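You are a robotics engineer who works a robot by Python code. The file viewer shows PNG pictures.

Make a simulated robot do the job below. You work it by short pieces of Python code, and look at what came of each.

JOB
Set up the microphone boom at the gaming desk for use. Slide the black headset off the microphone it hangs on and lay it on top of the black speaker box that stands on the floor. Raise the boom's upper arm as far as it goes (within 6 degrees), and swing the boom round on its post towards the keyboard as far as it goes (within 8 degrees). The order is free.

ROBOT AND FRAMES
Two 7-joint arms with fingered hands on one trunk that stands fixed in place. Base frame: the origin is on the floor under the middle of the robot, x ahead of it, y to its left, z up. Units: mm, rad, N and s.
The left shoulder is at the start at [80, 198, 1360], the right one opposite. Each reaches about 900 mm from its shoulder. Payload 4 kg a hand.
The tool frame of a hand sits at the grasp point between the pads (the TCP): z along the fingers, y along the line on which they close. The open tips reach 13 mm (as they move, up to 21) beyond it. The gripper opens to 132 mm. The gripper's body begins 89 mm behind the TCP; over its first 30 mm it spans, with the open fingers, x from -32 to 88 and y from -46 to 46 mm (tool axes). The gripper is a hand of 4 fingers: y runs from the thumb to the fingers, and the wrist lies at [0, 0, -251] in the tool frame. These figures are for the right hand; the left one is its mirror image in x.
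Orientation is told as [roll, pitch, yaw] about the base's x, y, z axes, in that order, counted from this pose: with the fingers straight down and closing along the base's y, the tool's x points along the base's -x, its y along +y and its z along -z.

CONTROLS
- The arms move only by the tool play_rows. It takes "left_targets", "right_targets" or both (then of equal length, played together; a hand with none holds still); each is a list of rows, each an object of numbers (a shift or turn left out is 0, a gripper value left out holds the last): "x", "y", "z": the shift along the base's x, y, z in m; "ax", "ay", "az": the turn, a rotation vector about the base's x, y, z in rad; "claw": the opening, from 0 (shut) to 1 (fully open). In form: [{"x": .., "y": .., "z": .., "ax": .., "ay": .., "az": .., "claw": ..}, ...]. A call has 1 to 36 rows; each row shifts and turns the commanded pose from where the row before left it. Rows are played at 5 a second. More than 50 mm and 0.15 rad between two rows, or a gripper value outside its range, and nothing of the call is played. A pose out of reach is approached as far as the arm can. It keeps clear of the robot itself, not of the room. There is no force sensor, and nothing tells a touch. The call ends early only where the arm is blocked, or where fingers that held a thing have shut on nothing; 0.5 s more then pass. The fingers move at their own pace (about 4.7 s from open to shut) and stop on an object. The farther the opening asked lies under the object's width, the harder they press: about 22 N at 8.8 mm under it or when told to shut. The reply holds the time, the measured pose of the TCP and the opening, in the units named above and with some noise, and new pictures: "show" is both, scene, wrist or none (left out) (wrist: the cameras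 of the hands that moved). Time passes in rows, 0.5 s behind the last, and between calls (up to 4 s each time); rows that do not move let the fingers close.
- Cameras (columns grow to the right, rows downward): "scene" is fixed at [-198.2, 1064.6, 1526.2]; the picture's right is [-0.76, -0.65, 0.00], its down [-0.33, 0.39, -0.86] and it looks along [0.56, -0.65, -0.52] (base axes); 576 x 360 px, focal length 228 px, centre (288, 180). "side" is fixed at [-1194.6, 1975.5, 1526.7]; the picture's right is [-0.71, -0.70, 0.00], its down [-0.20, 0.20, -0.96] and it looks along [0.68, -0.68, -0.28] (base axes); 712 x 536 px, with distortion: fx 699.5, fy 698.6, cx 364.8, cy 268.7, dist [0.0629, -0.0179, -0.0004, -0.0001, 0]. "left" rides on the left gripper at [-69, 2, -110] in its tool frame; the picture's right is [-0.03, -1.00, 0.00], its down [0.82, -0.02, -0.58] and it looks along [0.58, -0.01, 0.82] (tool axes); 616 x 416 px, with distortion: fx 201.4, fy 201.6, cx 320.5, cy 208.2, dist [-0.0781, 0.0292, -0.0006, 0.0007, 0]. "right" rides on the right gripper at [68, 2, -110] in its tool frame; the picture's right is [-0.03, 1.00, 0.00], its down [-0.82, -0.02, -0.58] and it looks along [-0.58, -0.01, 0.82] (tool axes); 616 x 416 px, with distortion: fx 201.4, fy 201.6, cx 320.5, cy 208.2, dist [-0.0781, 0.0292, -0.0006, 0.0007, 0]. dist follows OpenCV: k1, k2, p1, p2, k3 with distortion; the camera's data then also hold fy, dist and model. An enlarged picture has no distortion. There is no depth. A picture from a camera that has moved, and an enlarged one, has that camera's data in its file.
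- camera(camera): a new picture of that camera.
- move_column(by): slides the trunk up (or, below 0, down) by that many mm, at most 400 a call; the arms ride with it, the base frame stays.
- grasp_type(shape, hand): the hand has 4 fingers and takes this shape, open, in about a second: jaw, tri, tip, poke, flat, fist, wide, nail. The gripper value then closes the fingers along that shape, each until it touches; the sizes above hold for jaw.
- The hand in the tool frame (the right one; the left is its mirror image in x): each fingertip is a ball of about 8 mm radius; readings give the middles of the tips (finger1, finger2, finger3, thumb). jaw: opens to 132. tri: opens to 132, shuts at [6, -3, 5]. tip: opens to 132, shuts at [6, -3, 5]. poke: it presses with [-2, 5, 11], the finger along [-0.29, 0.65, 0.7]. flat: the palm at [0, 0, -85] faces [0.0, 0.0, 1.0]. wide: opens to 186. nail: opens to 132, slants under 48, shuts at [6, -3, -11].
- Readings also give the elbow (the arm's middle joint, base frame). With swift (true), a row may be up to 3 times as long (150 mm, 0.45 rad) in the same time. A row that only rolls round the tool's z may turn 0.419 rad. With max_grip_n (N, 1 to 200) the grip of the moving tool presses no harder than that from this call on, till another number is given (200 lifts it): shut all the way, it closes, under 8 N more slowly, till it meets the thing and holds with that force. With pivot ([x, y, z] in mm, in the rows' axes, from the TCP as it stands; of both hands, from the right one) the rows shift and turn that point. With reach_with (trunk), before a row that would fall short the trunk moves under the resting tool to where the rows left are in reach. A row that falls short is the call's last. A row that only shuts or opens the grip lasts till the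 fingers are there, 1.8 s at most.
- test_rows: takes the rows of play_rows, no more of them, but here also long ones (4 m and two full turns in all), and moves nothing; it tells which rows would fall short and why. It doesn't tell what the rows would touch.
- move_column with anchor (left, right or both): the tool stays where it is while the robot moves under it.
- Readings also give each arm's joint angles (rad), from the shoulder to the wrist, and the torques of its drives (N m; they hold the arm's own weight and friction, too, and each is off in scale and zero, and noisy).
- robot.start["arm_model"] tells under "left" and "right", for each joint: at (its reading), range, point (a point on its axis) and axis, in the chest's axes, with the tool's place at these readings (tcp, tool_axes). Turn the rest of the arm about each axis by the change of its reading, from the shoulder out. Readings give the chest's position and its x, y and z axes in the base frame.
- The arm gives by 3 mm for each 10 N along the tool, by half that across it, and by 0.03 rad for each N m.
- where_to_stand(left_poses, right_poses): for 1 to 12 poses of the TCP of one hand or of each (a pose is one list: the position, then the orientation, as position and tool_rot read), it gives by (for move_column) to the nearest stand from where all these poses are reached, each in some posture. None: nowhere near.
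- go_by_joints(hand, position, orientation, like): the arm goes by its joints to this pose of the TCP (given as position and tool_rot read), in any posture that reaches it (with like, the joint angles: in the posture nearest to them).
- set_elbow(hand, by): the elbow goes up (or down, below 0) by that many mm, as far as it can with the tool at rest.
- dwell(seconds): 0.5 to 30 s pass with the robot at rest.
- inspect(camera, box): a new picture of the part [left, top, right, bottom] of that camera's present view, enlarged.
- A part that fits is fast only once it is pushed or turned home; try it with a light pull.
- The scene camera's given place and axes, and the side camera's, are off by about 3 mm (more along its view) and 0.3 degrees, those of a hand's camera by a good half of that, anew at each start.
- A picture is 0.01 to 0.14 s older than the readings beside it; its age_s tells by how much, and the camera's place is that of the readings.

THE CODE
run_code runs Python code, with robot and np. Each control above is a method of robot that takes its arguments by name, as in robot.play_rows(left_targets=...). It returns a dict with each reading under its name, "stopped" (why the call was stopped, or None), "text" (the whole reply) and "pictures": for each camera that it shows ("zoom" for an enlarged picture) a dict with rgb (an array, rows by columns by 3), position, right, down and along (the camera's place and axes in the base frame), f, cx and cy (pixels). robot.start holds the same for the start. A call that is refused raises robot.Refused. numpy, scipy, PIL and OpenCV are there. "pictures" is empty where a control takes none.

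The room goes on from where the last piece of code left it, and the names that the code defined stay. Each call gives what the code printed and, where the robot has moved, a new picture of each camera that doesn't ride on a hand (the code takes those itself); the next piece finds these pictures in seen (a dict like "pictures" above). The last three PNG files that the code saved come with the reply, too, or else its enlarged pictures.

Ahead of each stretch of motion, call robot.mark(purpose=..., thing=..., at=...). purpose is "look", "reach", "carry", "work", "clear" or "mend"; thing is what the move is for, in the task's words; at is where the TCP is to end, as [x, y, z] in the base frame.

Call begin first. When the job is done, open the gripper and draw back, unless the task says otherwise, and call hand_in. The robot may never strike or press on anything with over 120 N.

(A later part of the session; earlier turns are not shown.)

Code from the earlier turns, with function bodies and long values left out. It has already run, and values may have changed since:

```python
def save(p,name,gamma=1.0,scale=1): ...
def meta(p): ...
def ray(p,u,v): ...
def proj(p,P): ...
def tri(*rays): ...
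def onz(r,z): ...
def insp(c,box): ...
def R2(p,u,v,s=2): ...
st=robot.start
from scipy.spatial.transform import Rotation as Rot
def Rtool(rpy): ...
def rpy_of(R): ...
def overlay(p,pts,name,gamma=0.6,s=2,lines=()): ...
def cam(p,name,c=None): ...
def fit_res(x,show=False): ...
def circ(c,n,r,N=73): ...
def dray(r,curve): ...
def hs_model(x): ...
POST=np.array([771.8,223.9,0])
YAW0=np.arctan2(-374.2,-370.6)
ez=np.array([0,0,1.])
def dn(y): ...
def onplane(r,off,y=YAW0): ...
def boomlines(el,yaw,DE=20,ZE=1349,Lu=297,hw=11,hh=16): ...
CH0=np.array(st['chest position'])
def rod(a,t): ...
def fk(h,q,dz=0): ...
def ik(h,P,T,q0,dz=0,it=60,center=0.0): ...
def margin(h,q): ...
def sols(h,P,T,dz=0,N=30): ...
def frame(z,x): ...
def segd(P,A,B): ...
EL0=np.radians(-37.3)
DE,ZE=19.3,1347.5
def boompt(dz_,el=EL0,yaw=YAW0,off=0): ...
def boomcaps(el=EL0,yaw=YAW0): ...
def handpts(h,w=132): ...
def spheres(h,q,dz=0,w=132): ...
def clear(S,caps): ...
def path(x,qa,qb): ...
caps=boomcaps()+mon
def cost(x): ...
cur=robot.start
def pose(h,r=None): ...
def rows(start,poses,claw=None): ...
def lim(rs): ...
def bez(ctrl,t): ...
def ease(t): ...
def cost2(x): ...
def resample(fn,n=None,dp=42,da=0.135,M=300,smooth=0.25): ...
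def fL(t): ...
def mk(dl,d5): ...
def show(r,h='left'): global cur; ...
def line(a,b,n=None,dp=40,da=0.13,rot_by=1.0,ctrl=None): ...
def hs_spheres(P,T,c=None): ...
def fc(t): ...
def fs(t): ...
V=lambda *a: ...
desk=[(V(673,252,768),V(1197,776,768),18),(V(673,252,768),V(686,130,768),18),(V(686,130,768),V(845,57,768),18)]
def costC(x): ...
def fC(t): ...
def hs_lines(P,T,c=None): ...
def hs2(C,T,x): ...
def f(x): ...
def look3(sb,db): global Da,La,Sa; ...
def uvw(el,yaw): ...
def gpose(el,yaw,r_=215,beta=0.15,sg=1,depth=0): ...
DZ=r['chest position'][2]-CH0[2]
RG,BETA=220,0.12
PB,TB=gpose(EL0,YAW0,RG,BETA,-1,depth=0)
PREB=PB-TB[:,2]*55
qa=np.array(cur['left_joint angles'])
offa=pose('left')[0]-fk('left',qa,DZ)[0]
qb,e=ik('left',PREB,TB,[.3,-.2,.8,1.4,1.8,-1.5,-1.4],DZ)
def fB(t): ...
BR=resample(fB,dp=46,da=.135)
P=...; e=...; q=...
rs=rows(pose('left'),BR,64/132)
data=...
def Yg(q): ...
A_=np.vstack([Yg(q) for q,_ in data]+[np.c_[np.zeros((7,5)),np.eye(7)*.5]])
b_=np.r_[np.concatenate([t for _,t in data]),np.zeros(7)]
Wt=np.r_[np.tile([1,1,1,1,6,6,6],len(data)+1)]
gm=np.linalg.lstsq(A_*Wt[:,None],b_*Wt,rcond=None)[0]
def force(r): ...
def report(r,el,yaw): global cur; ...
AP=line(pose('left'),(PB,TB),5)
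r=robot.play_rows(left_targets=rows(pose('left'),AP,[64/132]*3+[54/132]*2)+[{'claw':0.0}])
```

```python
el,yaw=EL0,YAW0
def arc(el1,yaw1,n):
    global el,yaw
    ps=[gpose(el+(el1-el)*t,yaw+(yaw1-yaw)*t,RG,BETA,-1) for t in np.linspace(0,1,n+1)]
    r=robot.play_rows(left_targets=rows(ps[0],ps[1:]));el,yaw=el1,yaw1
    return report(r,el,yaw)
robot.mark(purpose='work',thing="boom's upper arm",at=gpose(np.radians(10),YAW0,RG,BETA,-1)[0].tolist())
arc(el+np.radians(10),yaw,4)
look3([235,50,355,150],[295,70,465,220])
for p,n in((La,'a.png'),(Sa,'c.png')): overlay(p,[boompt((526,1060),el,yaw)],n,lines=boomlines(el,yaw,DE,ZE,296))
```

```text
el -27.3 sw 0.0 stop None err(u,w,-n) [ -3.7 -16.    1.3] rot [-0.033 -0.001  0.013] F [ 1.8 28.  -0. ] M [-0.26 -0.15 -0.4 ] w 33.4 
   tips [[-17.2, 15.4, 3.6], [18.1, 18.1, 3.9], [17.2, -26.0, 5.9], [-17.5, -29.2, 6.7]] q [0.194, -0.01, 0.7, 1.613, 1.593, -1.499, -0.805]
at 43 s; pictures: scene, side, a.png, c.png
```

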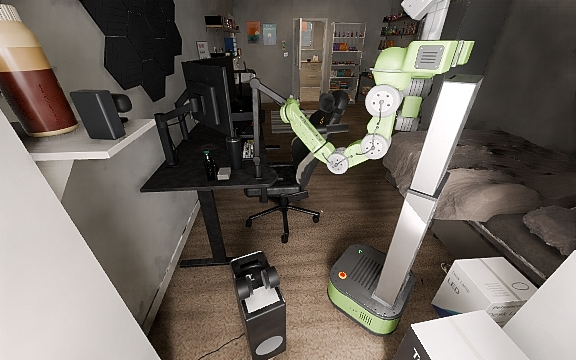

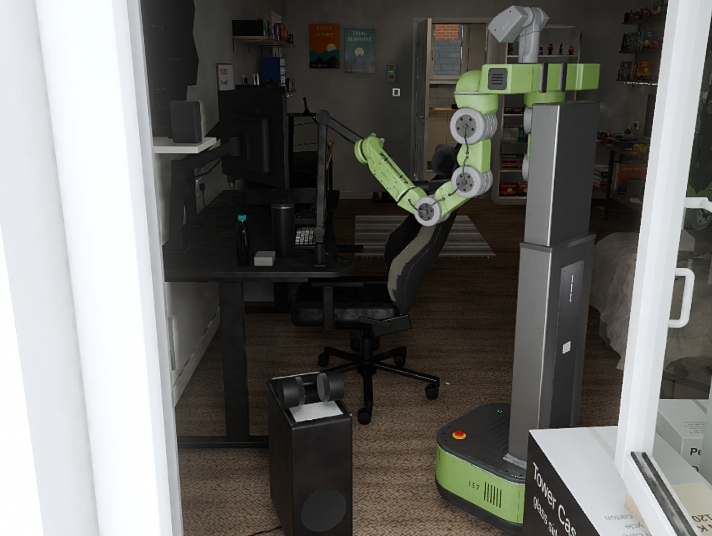

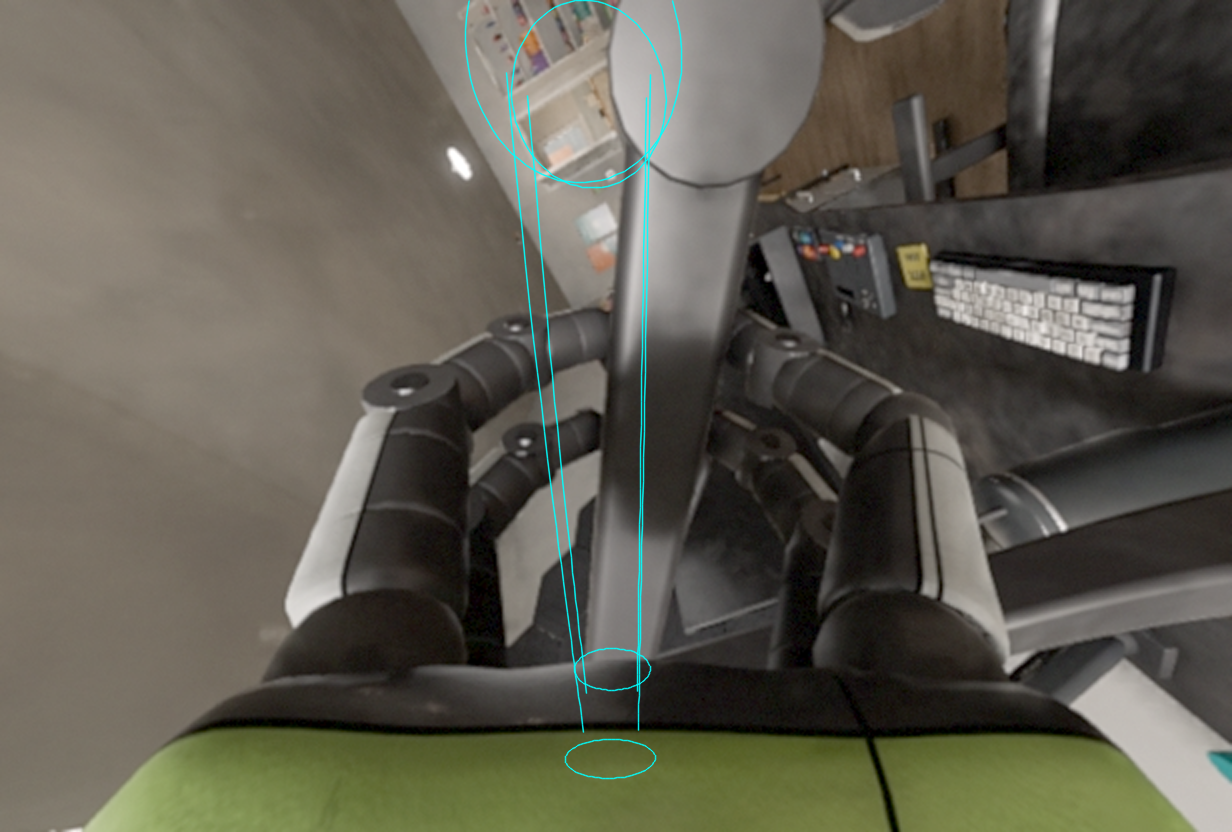

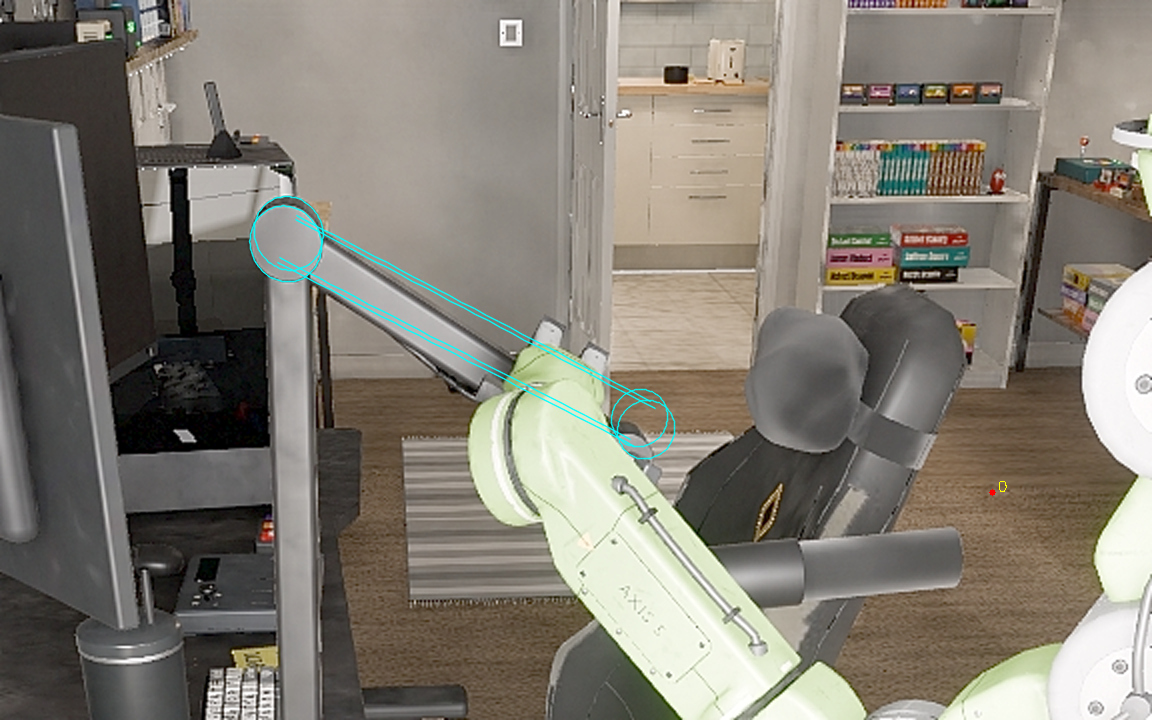

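```python
lag=0.0
def cpose(el,yaw,lag): return gpose(el,yaw,RG,BETA,-1)[0],gpose(el-lag,yaw,RG,BETA,-1)[1]
def barangle(r):
    P,T=pose('left',r);X=P+T@np.mean(r['left_fingertips'],0)-POST;rh=np.hypot(X[0],X[1])
    return np.degrees(np.arctan2(X[2]-ZE,rh-DE)),np.degrees(np.arctan2(X[1],X[0])-YAW0)
def arc(el1,yaw1,n,lag1=None):
    global el,yaw,lag
    lag1=lag if lag1 is None else lag1
    ps=[cpose(el+(el1-el)*t,yaw+(yaw1-yaw)*t,lag+(lag1-lag)*t) for t in np.linspace(0,1,n+1)]
    r=robot.play_rows(left_targets=rows(ps[0],ps[1:]));el,yaw,lag=el1,yaw1,lag1
    out=report(r,el,yaw);print('   bar el %.1f sw %.1f'%barangle(r));return out
prev=barangle(cur)[0];print(prev)
for i in range(6):
    F,e=arc(el+np.radians(5),yaw,2,np.radians(5));b=barangle(cur)[0]
    if cur['stopped'] or F[1]>42 or b-prev<3.3 or abs(F[0])>20 or abs(F[2])>20: print('halt');break
    prev=b
look3([235,30,375,150],[295,30,485,220])
for p,n in((La,'a.png'),(Sa,'c.png')): overlay(p,[boompt((526,1060),np.radians(b),yaw)],n,lines=boomlines(np.radians(b),yaw,DE,ZE,296))
```

```text
-33.01802519118259
el -22.3 sw 0.0 stop None err(u,w,-n) [ -3.1 -17.4   2.5] rot [-0.04  0.    0.08] F [ 0.5 31.5 -1.9] M [-0.29 -0.06  0.01] w 33.9 
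   tips [[-17.9, 13.6, 2.7], [18.4, 14.8, 2.5], [18.1, -28.8, 6.3], [-17.5, -29.2, 6.7]] q [0.182, 0.002, 0.7, 1.662, 1.573, -1.525, -0.712]
   bar el -28.9 sw 0.5
el -17.3 sw 0.0 stop None err(u,w,-n) [ -4.  -14.4   1.4] rot [-0.044 -0.005  0.079] F [-6.6 34.2  0.5] M [-0.37  0.04  0.14] w 34.3 
   tips [[-17.9, 13.6, 2.7], [18.4, 14.8, 2.5], [17.3, -29.2, 5.3], [-19.2, -30.4, 5.3]] q [0.173, 0.007, 0.745, 1.66, 1.571, -1.55, -0.567]
   bar el -23.2 sw -0.0
el -12.3 sw 0.0 stop None err(u,w,-n) [-3.7 -9.4  2.9] rot [-0.039 -0.001  0.077] F [-6.3 34.8  1.2] M [-0.36 -0.11  0.34] w 34.4 
   tips [[-18.1, 12.9, 3.1], [18.3, 14.7, 2.9], [18.4, -29.4, 5.9], [-19.2, -30.4, 5.3]] q [0.164, 0.016, 0.791, 1.655, 1.569, -1.559, -0.431]
   bar el -17.0 sw 0.5
el -7.3 sw 0.0 stop None err(u,w,-n) [-1.9 -5.3  3.2] rot [-0.026  0.006  0.075] F [-1.5 27.8 -0.6] M [-0.31 -0.07  0.36] w 34.1 
   tips [[-18.4, 14.1, 3.5], [17.7, 12.5, 2.5], [18.4, -29.4, 5.9], [-19.2, -30.4, 5.3]] q [0.159, 0.026, 0.831, 1.644, 1.569, -1.557, -0.309]
   bar el -10.9 sw 0.5
el -2.3 sw 0.0 stop None err(u,w,-n) [-2.6 -9.3  3.6] rot [-0.031  0.001  0.084] F [-1.4 35.8  1.1] M [-0.42  0.1   0.36] w 34.3 
   tips [[-18.0, 13.3, 2.9], [17.7, 12.5, 2.5], [18.4, -29.4, 5.9], [-19.2, -30.4, 5.3]] q [0.157, 0.044, 0.864, 1.623, 1.576, -1.571, -0.199]
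   bar el -7.0 sw 0.6
el 2.7 sw 0.0 stop None err(u,w,-n) [-2.8 -6.   4.6] rot [-0.025  0.004  0.074] F [-0.2 34.  -0. ] M [-0.2   0.04  0.28] w 34.5 
   tips [[-18.0, 13.3, 2.9], [17.7, 12.5, 2.5], [18.4, -29.4, 5.9], [-19.2, -30.4, 5.3]] q [0.159, 0.082, 0.874, 1.618, 1.58, -1.581, -0.065]
   bar el -1.2 sw 0.9
at 48 s; pictures: scene, side, a.png, c.png
```

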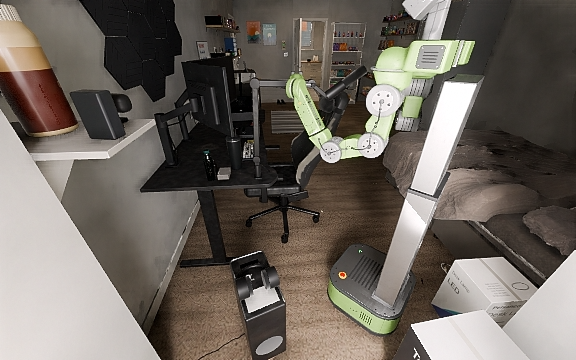

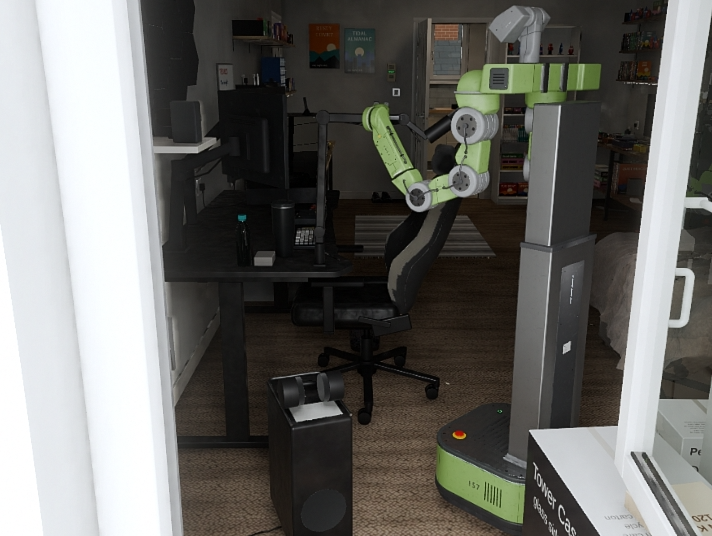

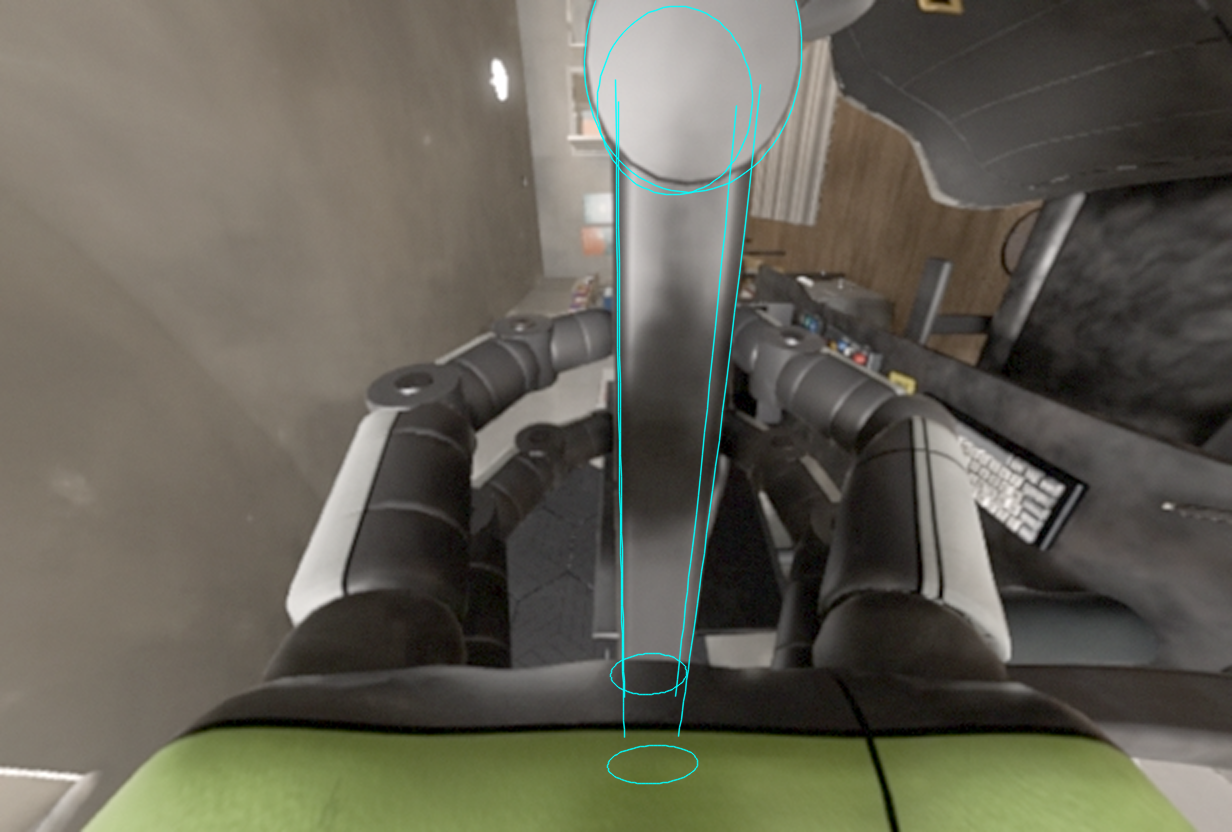

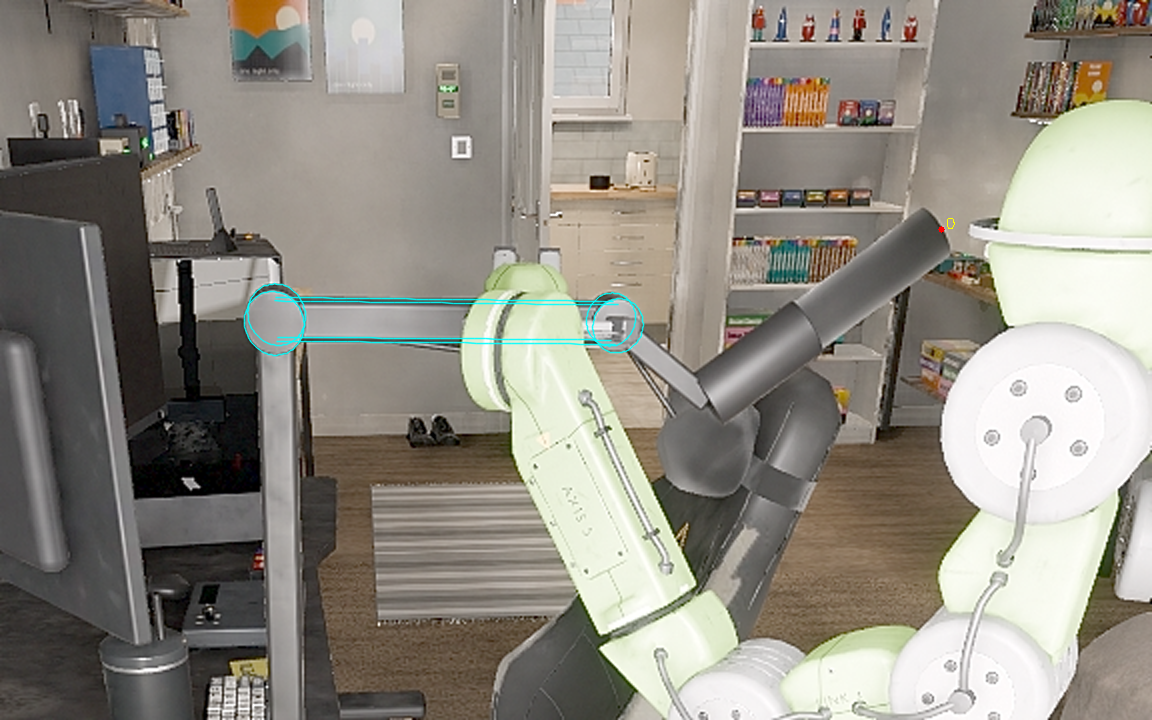

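```python
prev=barangle(cur)[0]
robot.mark(purpose='work',thing="boom's upper arm",at=gpose(np.radians(25),YAW0,RG,BETA,-1)[0].tolist())
for i in range(8):
    F,e=arc(el+np.radians(4),yaw,2,np.radians(3.8));b=barangle(cur)[0]
    if cur['stopped'] or F[1]>43 or b-prev<2.3 or abs(F[0])>20 or abs(F[2])>20: print('halt');break
    prev=b
look3([235,0,395,130],[295,0,495,200])
for p,n in((La,'a.png'),(Sa,'c.png')): overlay(p,[boompt((526,1060),np.radians(b),yaw)],n,lines=boomlines(np.radians(b),yaw,DE,ZE,296))
```

```text
el 6.7 sw 0.0 stop None err(u,w,-n) [-2.8 -6.   2.9] rot [-0.035  0.003  0.062] F [ 1.6 43.3  0.8] M [-0.56  0.23  0.1 ] w 36.0 
   tips [[-17.9, 11.1, 2.0], [18.4, 12.9, 2.5], [18.5, -32.6, 5.1], [-18.8, -32.1, 5.8]] q [0.162, 0.11, 0.909, 1.587, 1.588, -1.597, 0.054]
   bar el 2.4 sw 0.3
halt
at 49 s; pictures: scene, side, a.png, c.png
```

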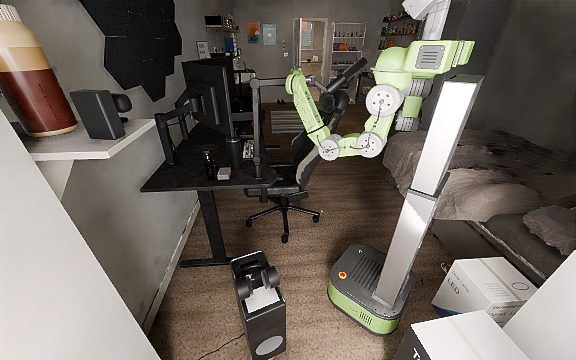

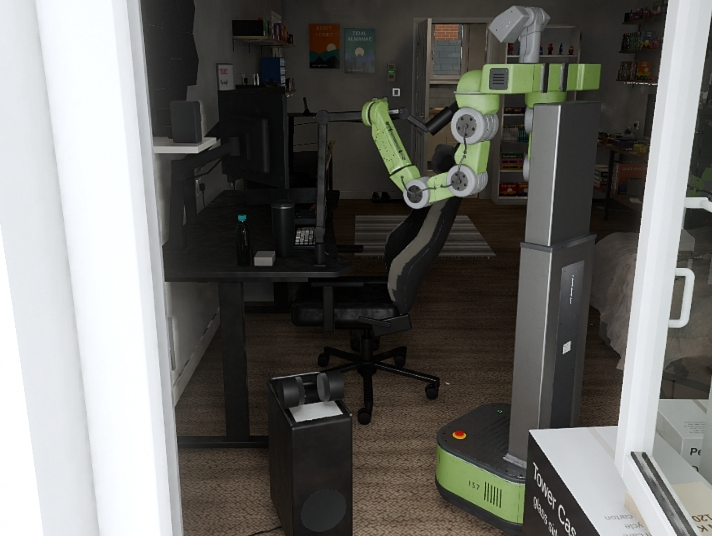

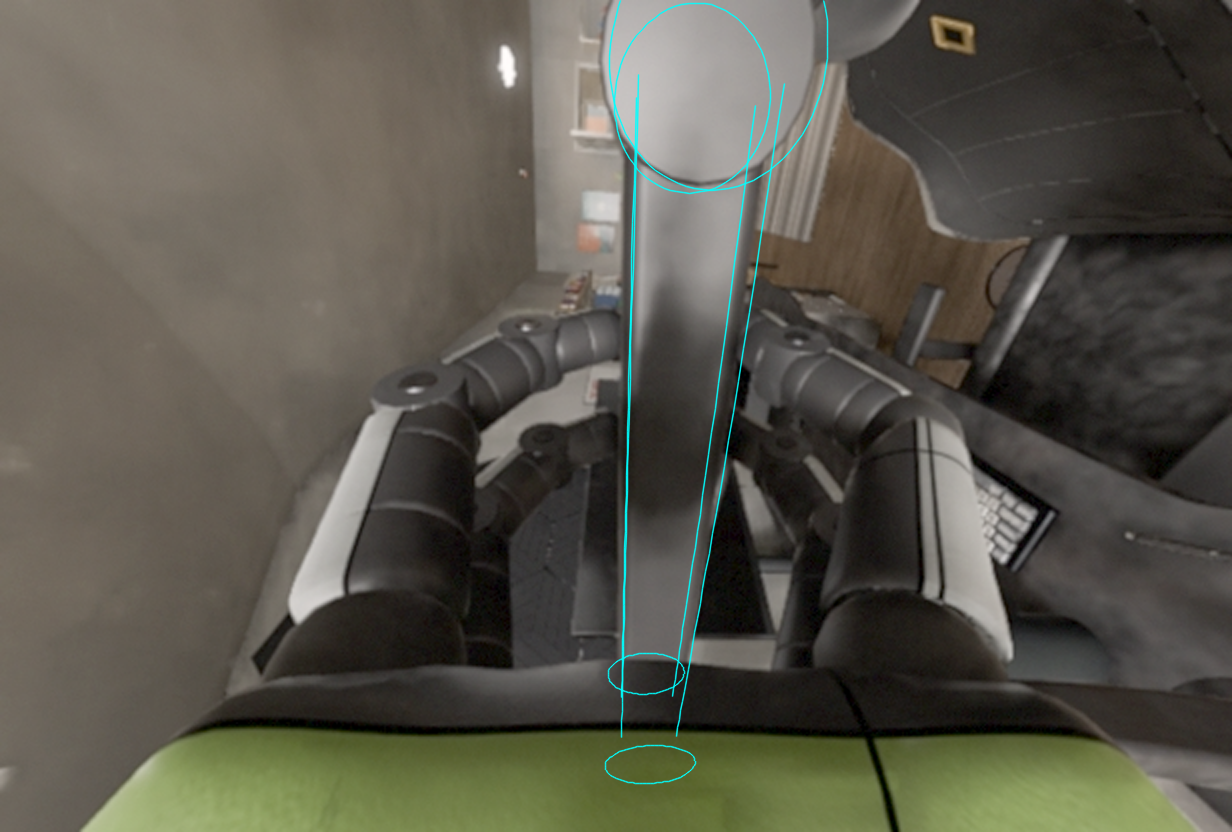

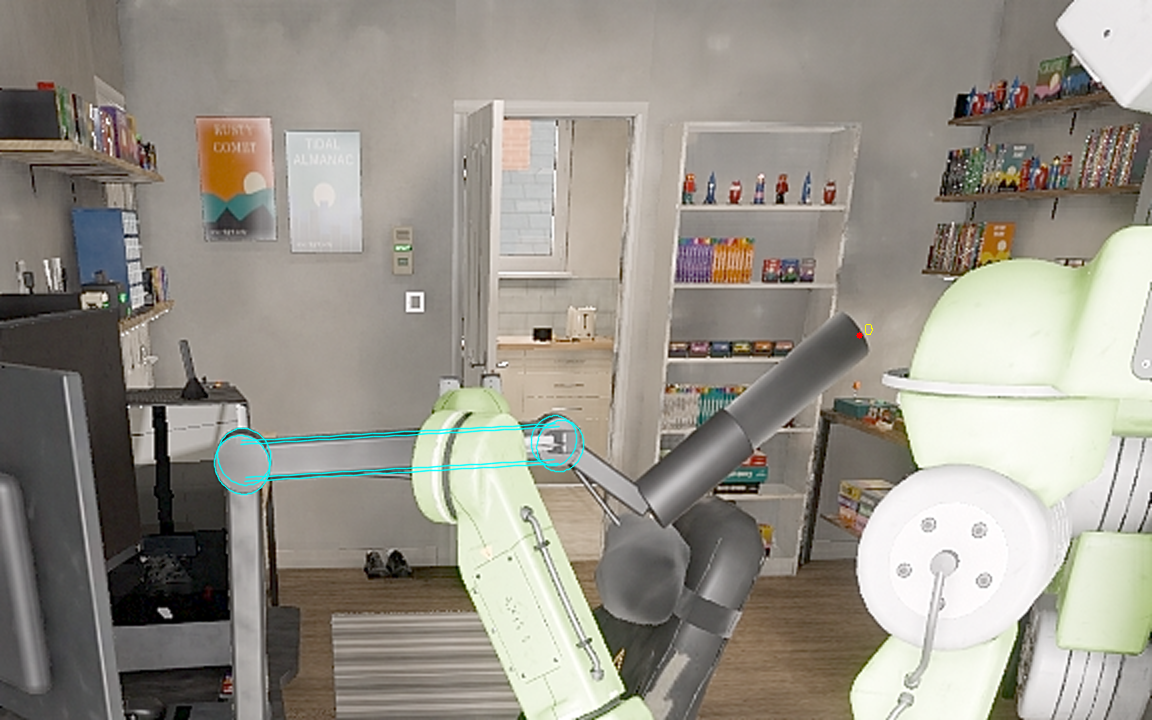

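```python
M0=cam(insp('scene',[320,48,384,100]),'scene')
F,e=arc(el+np.radians(1.5),yaw,1,np.radians(5))
M1=cam(insp('scene',[320,48,384,100]),'scene')
pts=[boompt((526,1060),np.radians(a),yaw) for a in(1.7,2.7,3.7,4.7)]
overlay(M0,pts,'a.png');overlay(M1,pts,'b.png')
```

```text
el 8.2 sw 0.0 stop None err(u,w,-n) [-3.2 -9.1  4.3] rot [-0.032  0.002  0.083] F [ 1.1 48.5  1.2] M [-0.57  0.22  0.17] w 38.1 
   tips [[-17.1, 9.0, 1.1], [18.4, 8.8, 1.8], [18.5, -34.2, 5.5], [-18.5, -35.1, 6.2]] q [0.162, 0.117, 0.915, 1.58, 1.592, -1.602, 0.063]
   bar el 2.3 sw 0.6
at 49 s; pictures: scene, side, a.png, b.png
```

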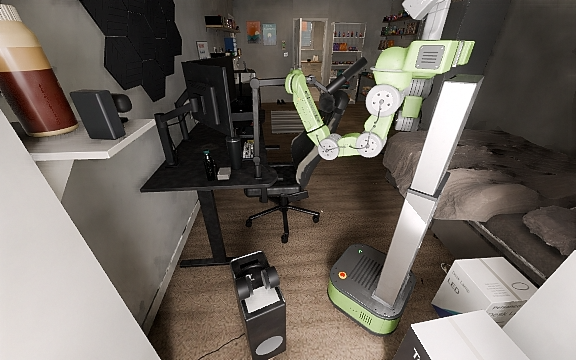

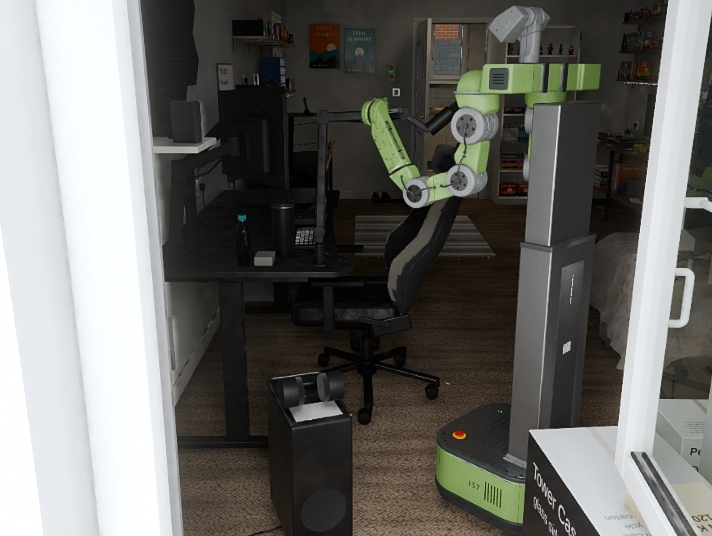

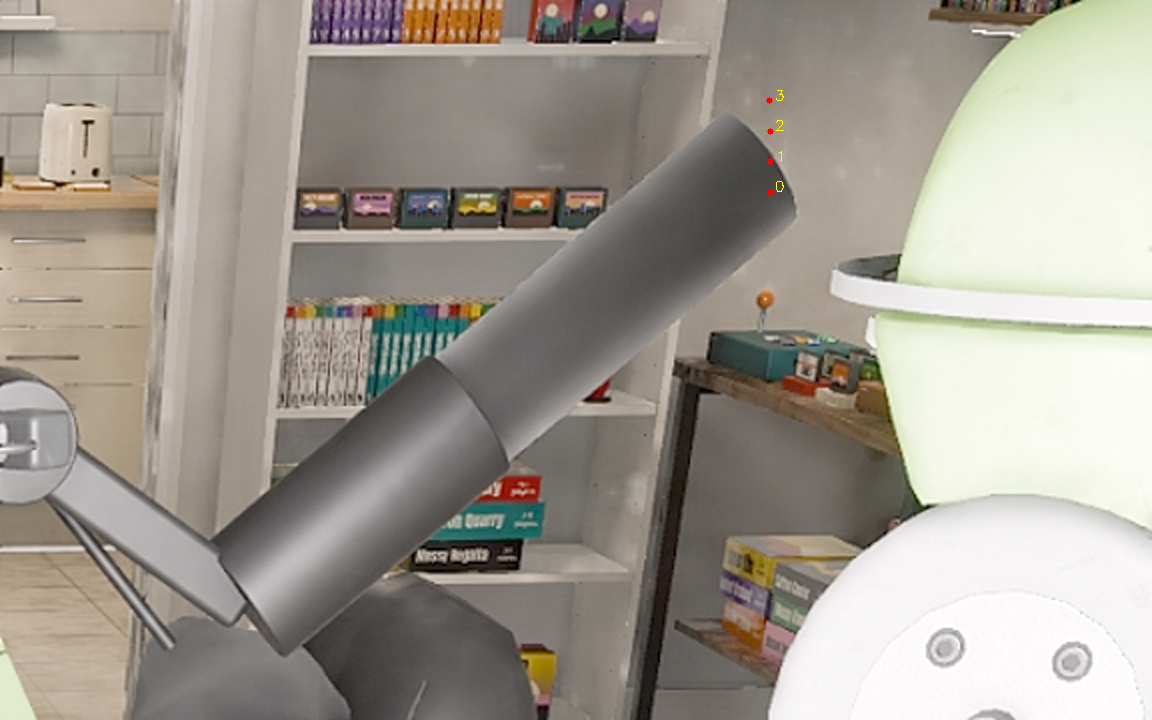

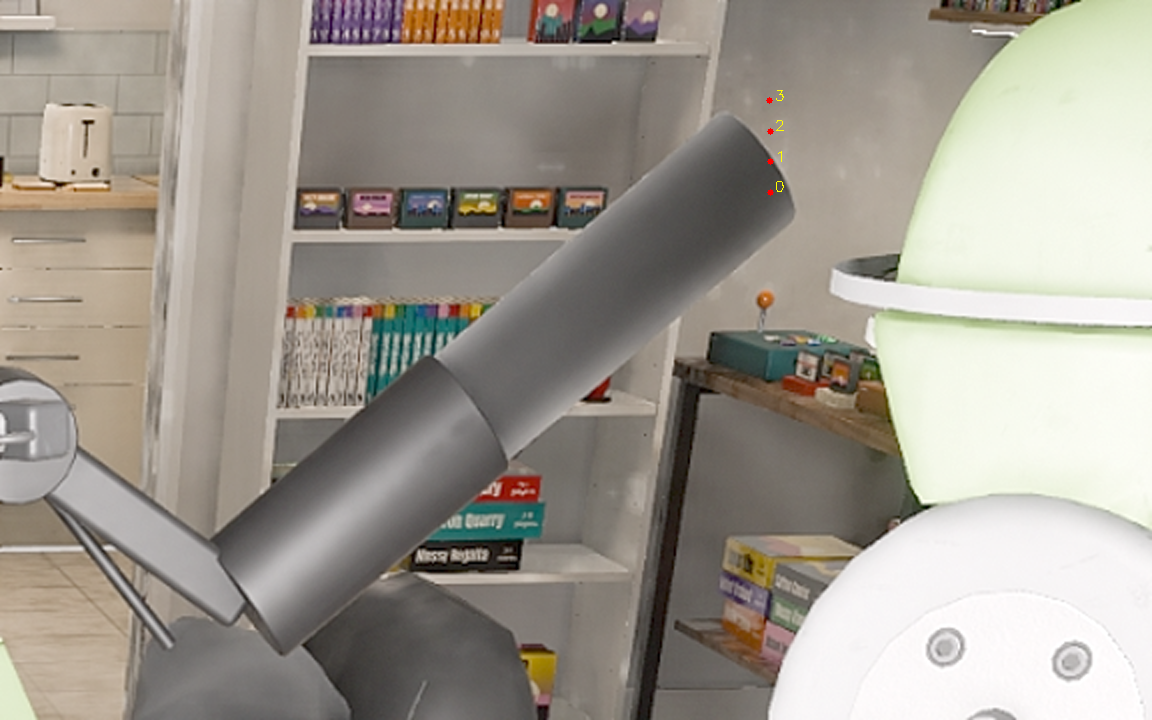

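```python
ELS=np.radians(2.7)
ps=[cpose(el,yaw,lag)]+[cpose(np.radians(3.8),YAW0+np.radians(a),np.radians(1)) for a in range(5,95,5)]
print(robot.test_rows(left_targets=rows(ps[0],ps[1:]))['text'])
robot.mark(purpose='work',thing='microphone boom',at=gpose(ELS,YAW0+np.radians(60),RG,BETA,-1)[0].tolist())
F,e=arc(np.radians(3.8),yaw+np.radians(10),4,np.radians(1))
def lookb(sb=[235,30,385,130],db=[295,30,485,200]):
    look3(sb,db);y=YAW0+np.radians(barangle(cur)[1])
    for p,n in((La,'a.png'),(Sa,'c.png')): overlay(p,[boompt((526,1060),ELS,y)],n,lines=boomlines(ELS,y,DE,ZE,296))
lookb()
```

```text
left hand would fall short: row 16, 17, 18 (row 16: the arm is stretched; short by 17.0 mm and 0.07 rad; no clear posture reaches the last pose from here; with reach_with the robot looks for a place from which the rows are in reach)
left fingertips at the last pose, as now bent (base frame): [[951.0, 39.0, 1373.0], [930.0, 68.0, 1372.0], [934.0, 69.0, 1329.0], [957.0, 40.0, 1330.0]]
el 3.8 sw 10.0 stop None err(u,w,-n) [-3.   3.   1.7] rot [-0.016  0.007  0.013] F [ 5.1 20.  -1. ] M [-0.17  0.09  0.06] w 34.9 
   tips [[-18.0, 13.5, 1.8], [18.9, 13.9, 2.4], [18.1, -30.3, 6.0], [-19.0, -30.6, 6.4]] q [0.002, 0.086, 0.897, 1.623, 1.194, -1.401, 0.077]
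   bar el 2.4 sw 10.2
at 50 s; pictures: scene, side, a.png, c.png
```

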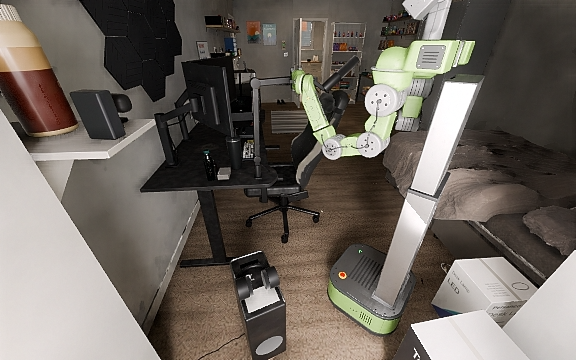

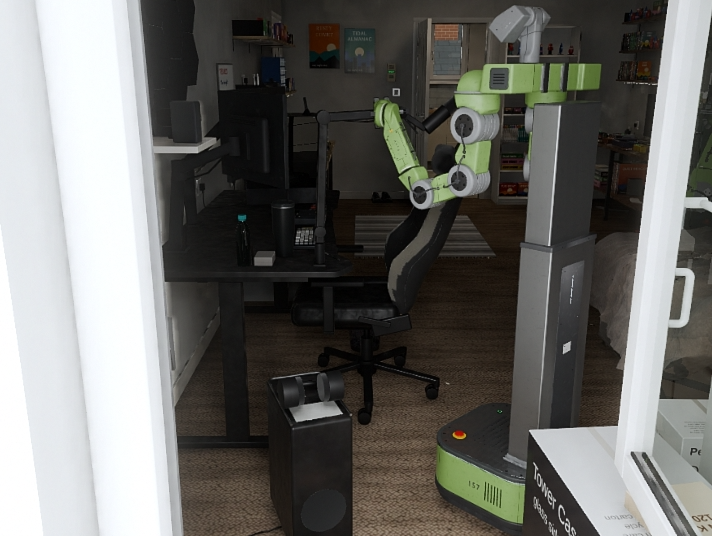

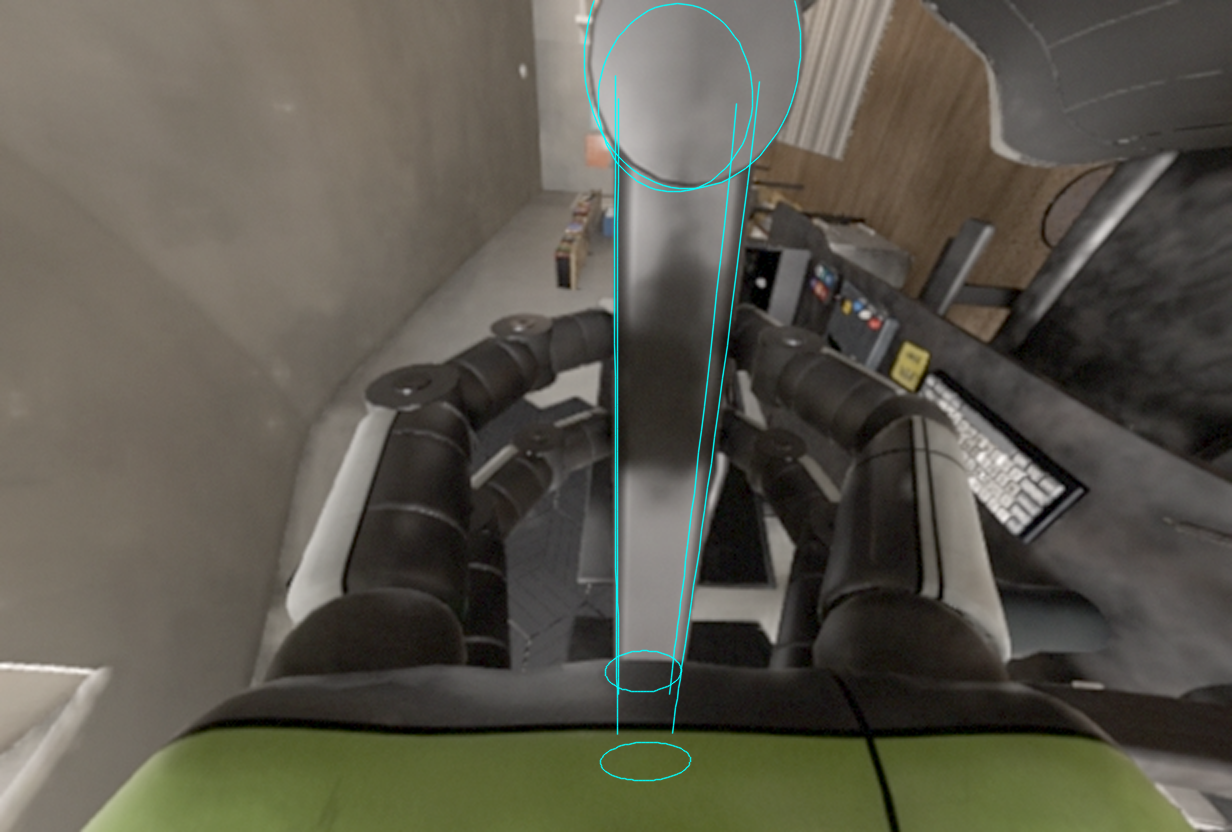

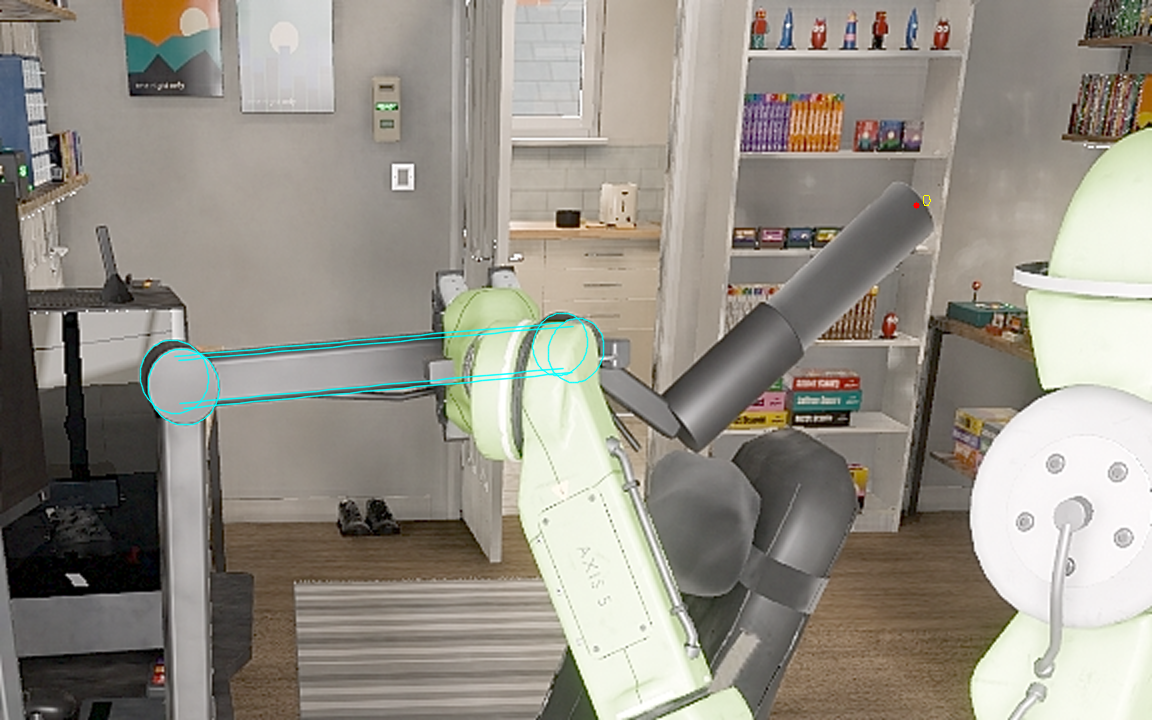

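```python
for i in range(13):
    F,e=arc(np.radians(3.2),yaw+np.radians(5),2,np.radians(0.5))
    if cur['stopped'] or F[2]>15 or e[2]<-4 or abs(F[0])>22 or F[1]<-5 or F[1]>45 or cur['left_gripper_width']<27: print('halt');break
lookb([215,30,365,130],[270,30,460,200])
```

```text
el 3.2 sw 15.0 stop None err(u,w,-n) [-1.6  3.7  2.4] rot [-0.007  0.004  0.005] F [ 4.8 13.8  0.4] M [0.02 0.06 0.02] w 33.9 
   tips [[-18.2, 14.9, 1.7], [18.0, 14.5, 3.3], [18.5, -29.3, 5.7], [-18.8, -28.8, 6.3]] q [-0.075, 0.093, 0.883, 1.614, 1.002, -1.309, 0.099]
   bar el 2.3 sw 15.4
el 3.2 sw 20.0 stop None err(u,w,-n) [-2.   3.8  2.1] rot [-0.01  -0.004  0.005] F [ 3.8 13.3 -0.8] M [-0.09  0.01 -0.01] w 34.0 
   tips [[-18.2, 14.9, 1.7], [18.0, 14.5, 3.3], [17.7, -28.4, 6.2], [-18.8, -28.8, 6.3]] q [-0.143, 0.12, 0.869, 1.585, 0.819, -1.241, 0.143]
   bar el 2.4 sw 20.3
el 3.2 sw 25.0 stop None err(u,w,-n) [-1.4  4.6  2.8] rot [-0.008 -0.004  0.006] F [ 4.7 13.5 -2.6] M [-0.02  0.22  0.07] w 34.0 
   tips [[-18.2, 14.9, 1.7], [18.0, 14.5, 3.3], [17.7, -28.4, 6.2], [-18.8, -28.8, 6.3]] q [-0.211, 0.161, 0.85, 1.539, 0.627, -1.175, 0.202]
   bar el 2.6 sw 25.5
el 3.2 sw 30.0 stop None err(u,w,-n) [-1.9  3.7  2.6] rot [-0.008  0.002  0.004] F [ 3.3 12.4 -2.7] M [-0.13  0.    0.11] w 34.0 
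   tips [[-18.2, 14.9, 1.7], [18.0, 14.5, 3.3], [17.7, -28.4, 6.2], [-18.9, -28.6, 6.5]] q [-0.271, 0.208, 0.827, 1.489, 0.429, -1.114, 0.279]
   bar el 2.3 sw 30.5
el 3.2 sw 35.0 stop None err(u,w,-n) [-0.2  4.   1. ] rot [-0.007  0.005  0.008] F [ 4.  11.4  0.1] M [-0.17  0.05 -0.01] w 33.4 
   tips [[-18.2, 14.9, 1.7], [18.0, 14.5, 3.3], [17.7, -28.4, 6.2], [-18.9, -28.6, 6.5]] q [-0.323, 0.274, 0.792, 1.419, 0.243, -1.068, 0.365]
   bar el 2.4 sw 35.1
el 3.2 sw 40.0 stop None err(u,w,-n) [-1.6  3.8  4.8] rot [-0.005 -0.002  0.004] F [ 2.8 10.7 -3.2] M [-0.1   0.02 -0.01] w 33.4 
   tips [[-18.2, 14.9, 1.7], [18.0, 14.5, 3.3], [17.7, -28.4, 6.2], [-18.9, -28.6, 6.5]] q [-0.36, 0.351, 0.749, 1.344, 0.072, -1.026, 0.459]
   bar el 2.4 sw 41.0
el 3.2 sw 45.0 stop None err(u,w,-n) [0.2 1.8 2.2] rot [-0.001 -0.002  0.005] F [ 3.1 10.2 -1.8] M [-0.1  -0.07  0.01] w 33.4 
   tips [[-18.2, 14.9, 1.7], [18.0, 14.5, 3.3], [17.7, -28.4, 6.2], [-18.9, -28.6, 6.5]] q [-0.393, 0.435, 0.695, 1.264, -0.108, -0.99, 0.565]
   bar el 1.9 sw 45.4
el 3.2 sw 50.0 stop None err(u,w,-n) [-0.4  3.   3. ] rot [-0.007 -0.002  0.007] F [ 3.6  9.8 -0.7] M [ 0.01 -0.   -0.04] w 33.6 
   tips [[-18.2, 14.9, 1.7], [18.0, 14.5, 3.3], [17.7, -28.4, 6.2], [-18.9, -28.6, 6.5]] q [-0.417, 0.527, 0.637, 1.18, -0.269, -0.984, 0.684]
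   bar el 2.2 sw 50.6
el 3.2 sw 55.0 stop None err(u,w,-n) [0.5 4.2 1.5] rot [-0.003 -0.006  0.007] F [ 1.9 10.3 -1. ] M [-0.04 -0.03 -0.05] w 33.6 
   tips [[-18.2, 14.9, 1.7], [18.0, 14.5, 3.3], [17.7, -28.4, 6.2], [-18.9, -28.6, 6.5]] q [-0.435, 0.63, 0.564, 1.089, -0.428, -0.974, 0.81]
   bar el 2.5 sw 55.2
el 3.2 sw 60.0 stop None err(u,w,-n) [0.2 3.4 0.8] rot [-0.006  0.     0.008] F [4.2 9.  4.9] M [ 0.06 -0.12  0.1 ] w 33.4 
   tips [[-18.2, 14.9, 1.7], [18.0, 14.5, 3.3], [17.7, -28.4, 6.2], [-18.9, -28.6, 6.5]] q [-0.449, 0.759, 0.469, 0.976, -0.593, -0.979, 0.962]
   bar el 2.3 sw 60.0
el 3.2 sw 65.0 stop None err(u,w,-n) [ -0.1   4.  -17.5] rot [-0.013 -0.016  0.007] F [12.8 16.3 35.1] M [0.   0.07 0.03] w 36.7 
   tips [[-18.4, 14.4, 0.0], [18.1, 15.9, 2.9], [18.4, -28.0, 4.6], [-18.8, -27.9, 4.6]] q [-0.461, 0.86, 0.389, 0.887, -0.707, -1.007, 1.096]
   bar el 2.5 sw 60.3
halt
at 60 s; pictures: scene, side, a.png, c.png
```

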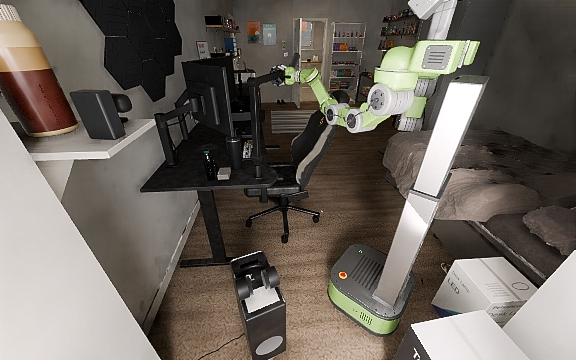

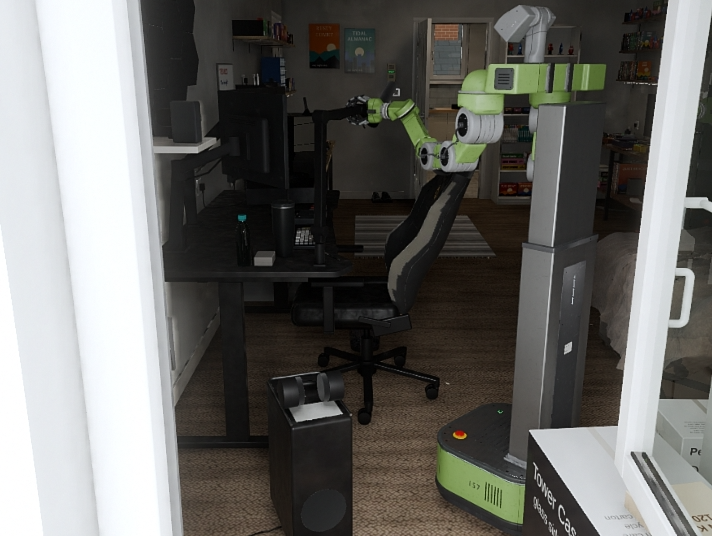

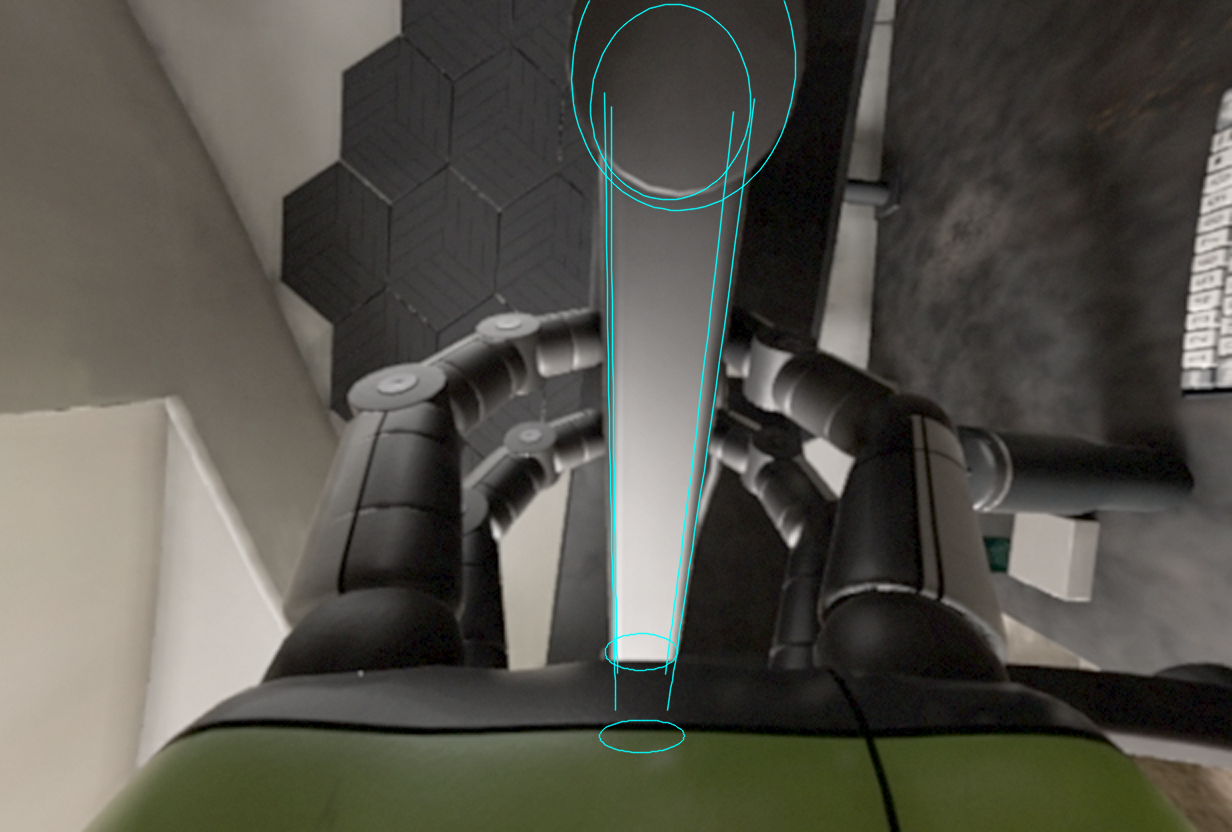

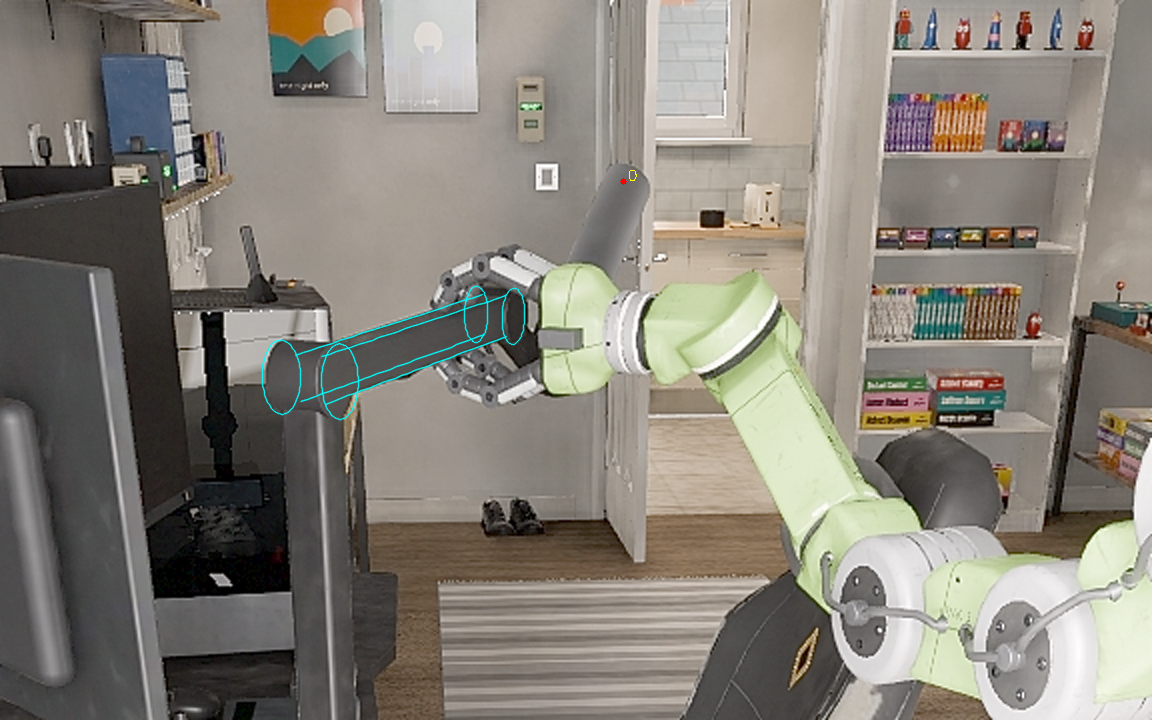

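```python
A=cpose(el,yaw,lag);B=cpose(np.radians(2.5),YAW0+np.radians(60.8),0)
zb=B[1][:,2];BK=[(B[0]-zb*s_,B[1]) for s_ in(12,40,75,110,135,150)]
robot.mark(purpose='clear',thing='microphone boom',at=BK[-1][0].tolist())
rs=rows(A,[B])+[{'claw':66/132}]+rows(B,BK,0.8)
print(robot.test_rows(left_targets=rs)['text'].split('\n')[0])
r=robot.play_rows(left_targets=rs);show(r)
look3([230,40,330,115],[295,65,425,160]);yS=YAW0+np.radians(60)
for p,n in((La,'a.png'),(Sa,'b.png'),(Da,'c.png')): overlay(p,[boompt((526,1060),ELS,yS)],n,lines=boomlines(ELS,yS,DE,ZE,296))
```

```text
every row is in reach
t 62.9 stop None [686.5, -29.9, 1360.0] [1.574, -0.044, -1.411] w 103.2 
 q [-0.639, 0.349, 0.705, 1.396, -0.567, -1.302, 0.949] 
 tq [1.22, 14.81, 12.58, 5.69, -0.51, 0.26, 0.18] 
 tips [[-17.7, 60.0, 5.7], [18.5, 59.3, 4.8], [17.7, -60.3, 4.7], [-19.0, -61.0, 5.3]] chest [3.2, -3.1, 1356.1]
at 63 s; pictures: scene, side, a.png, b.png, c.png
```

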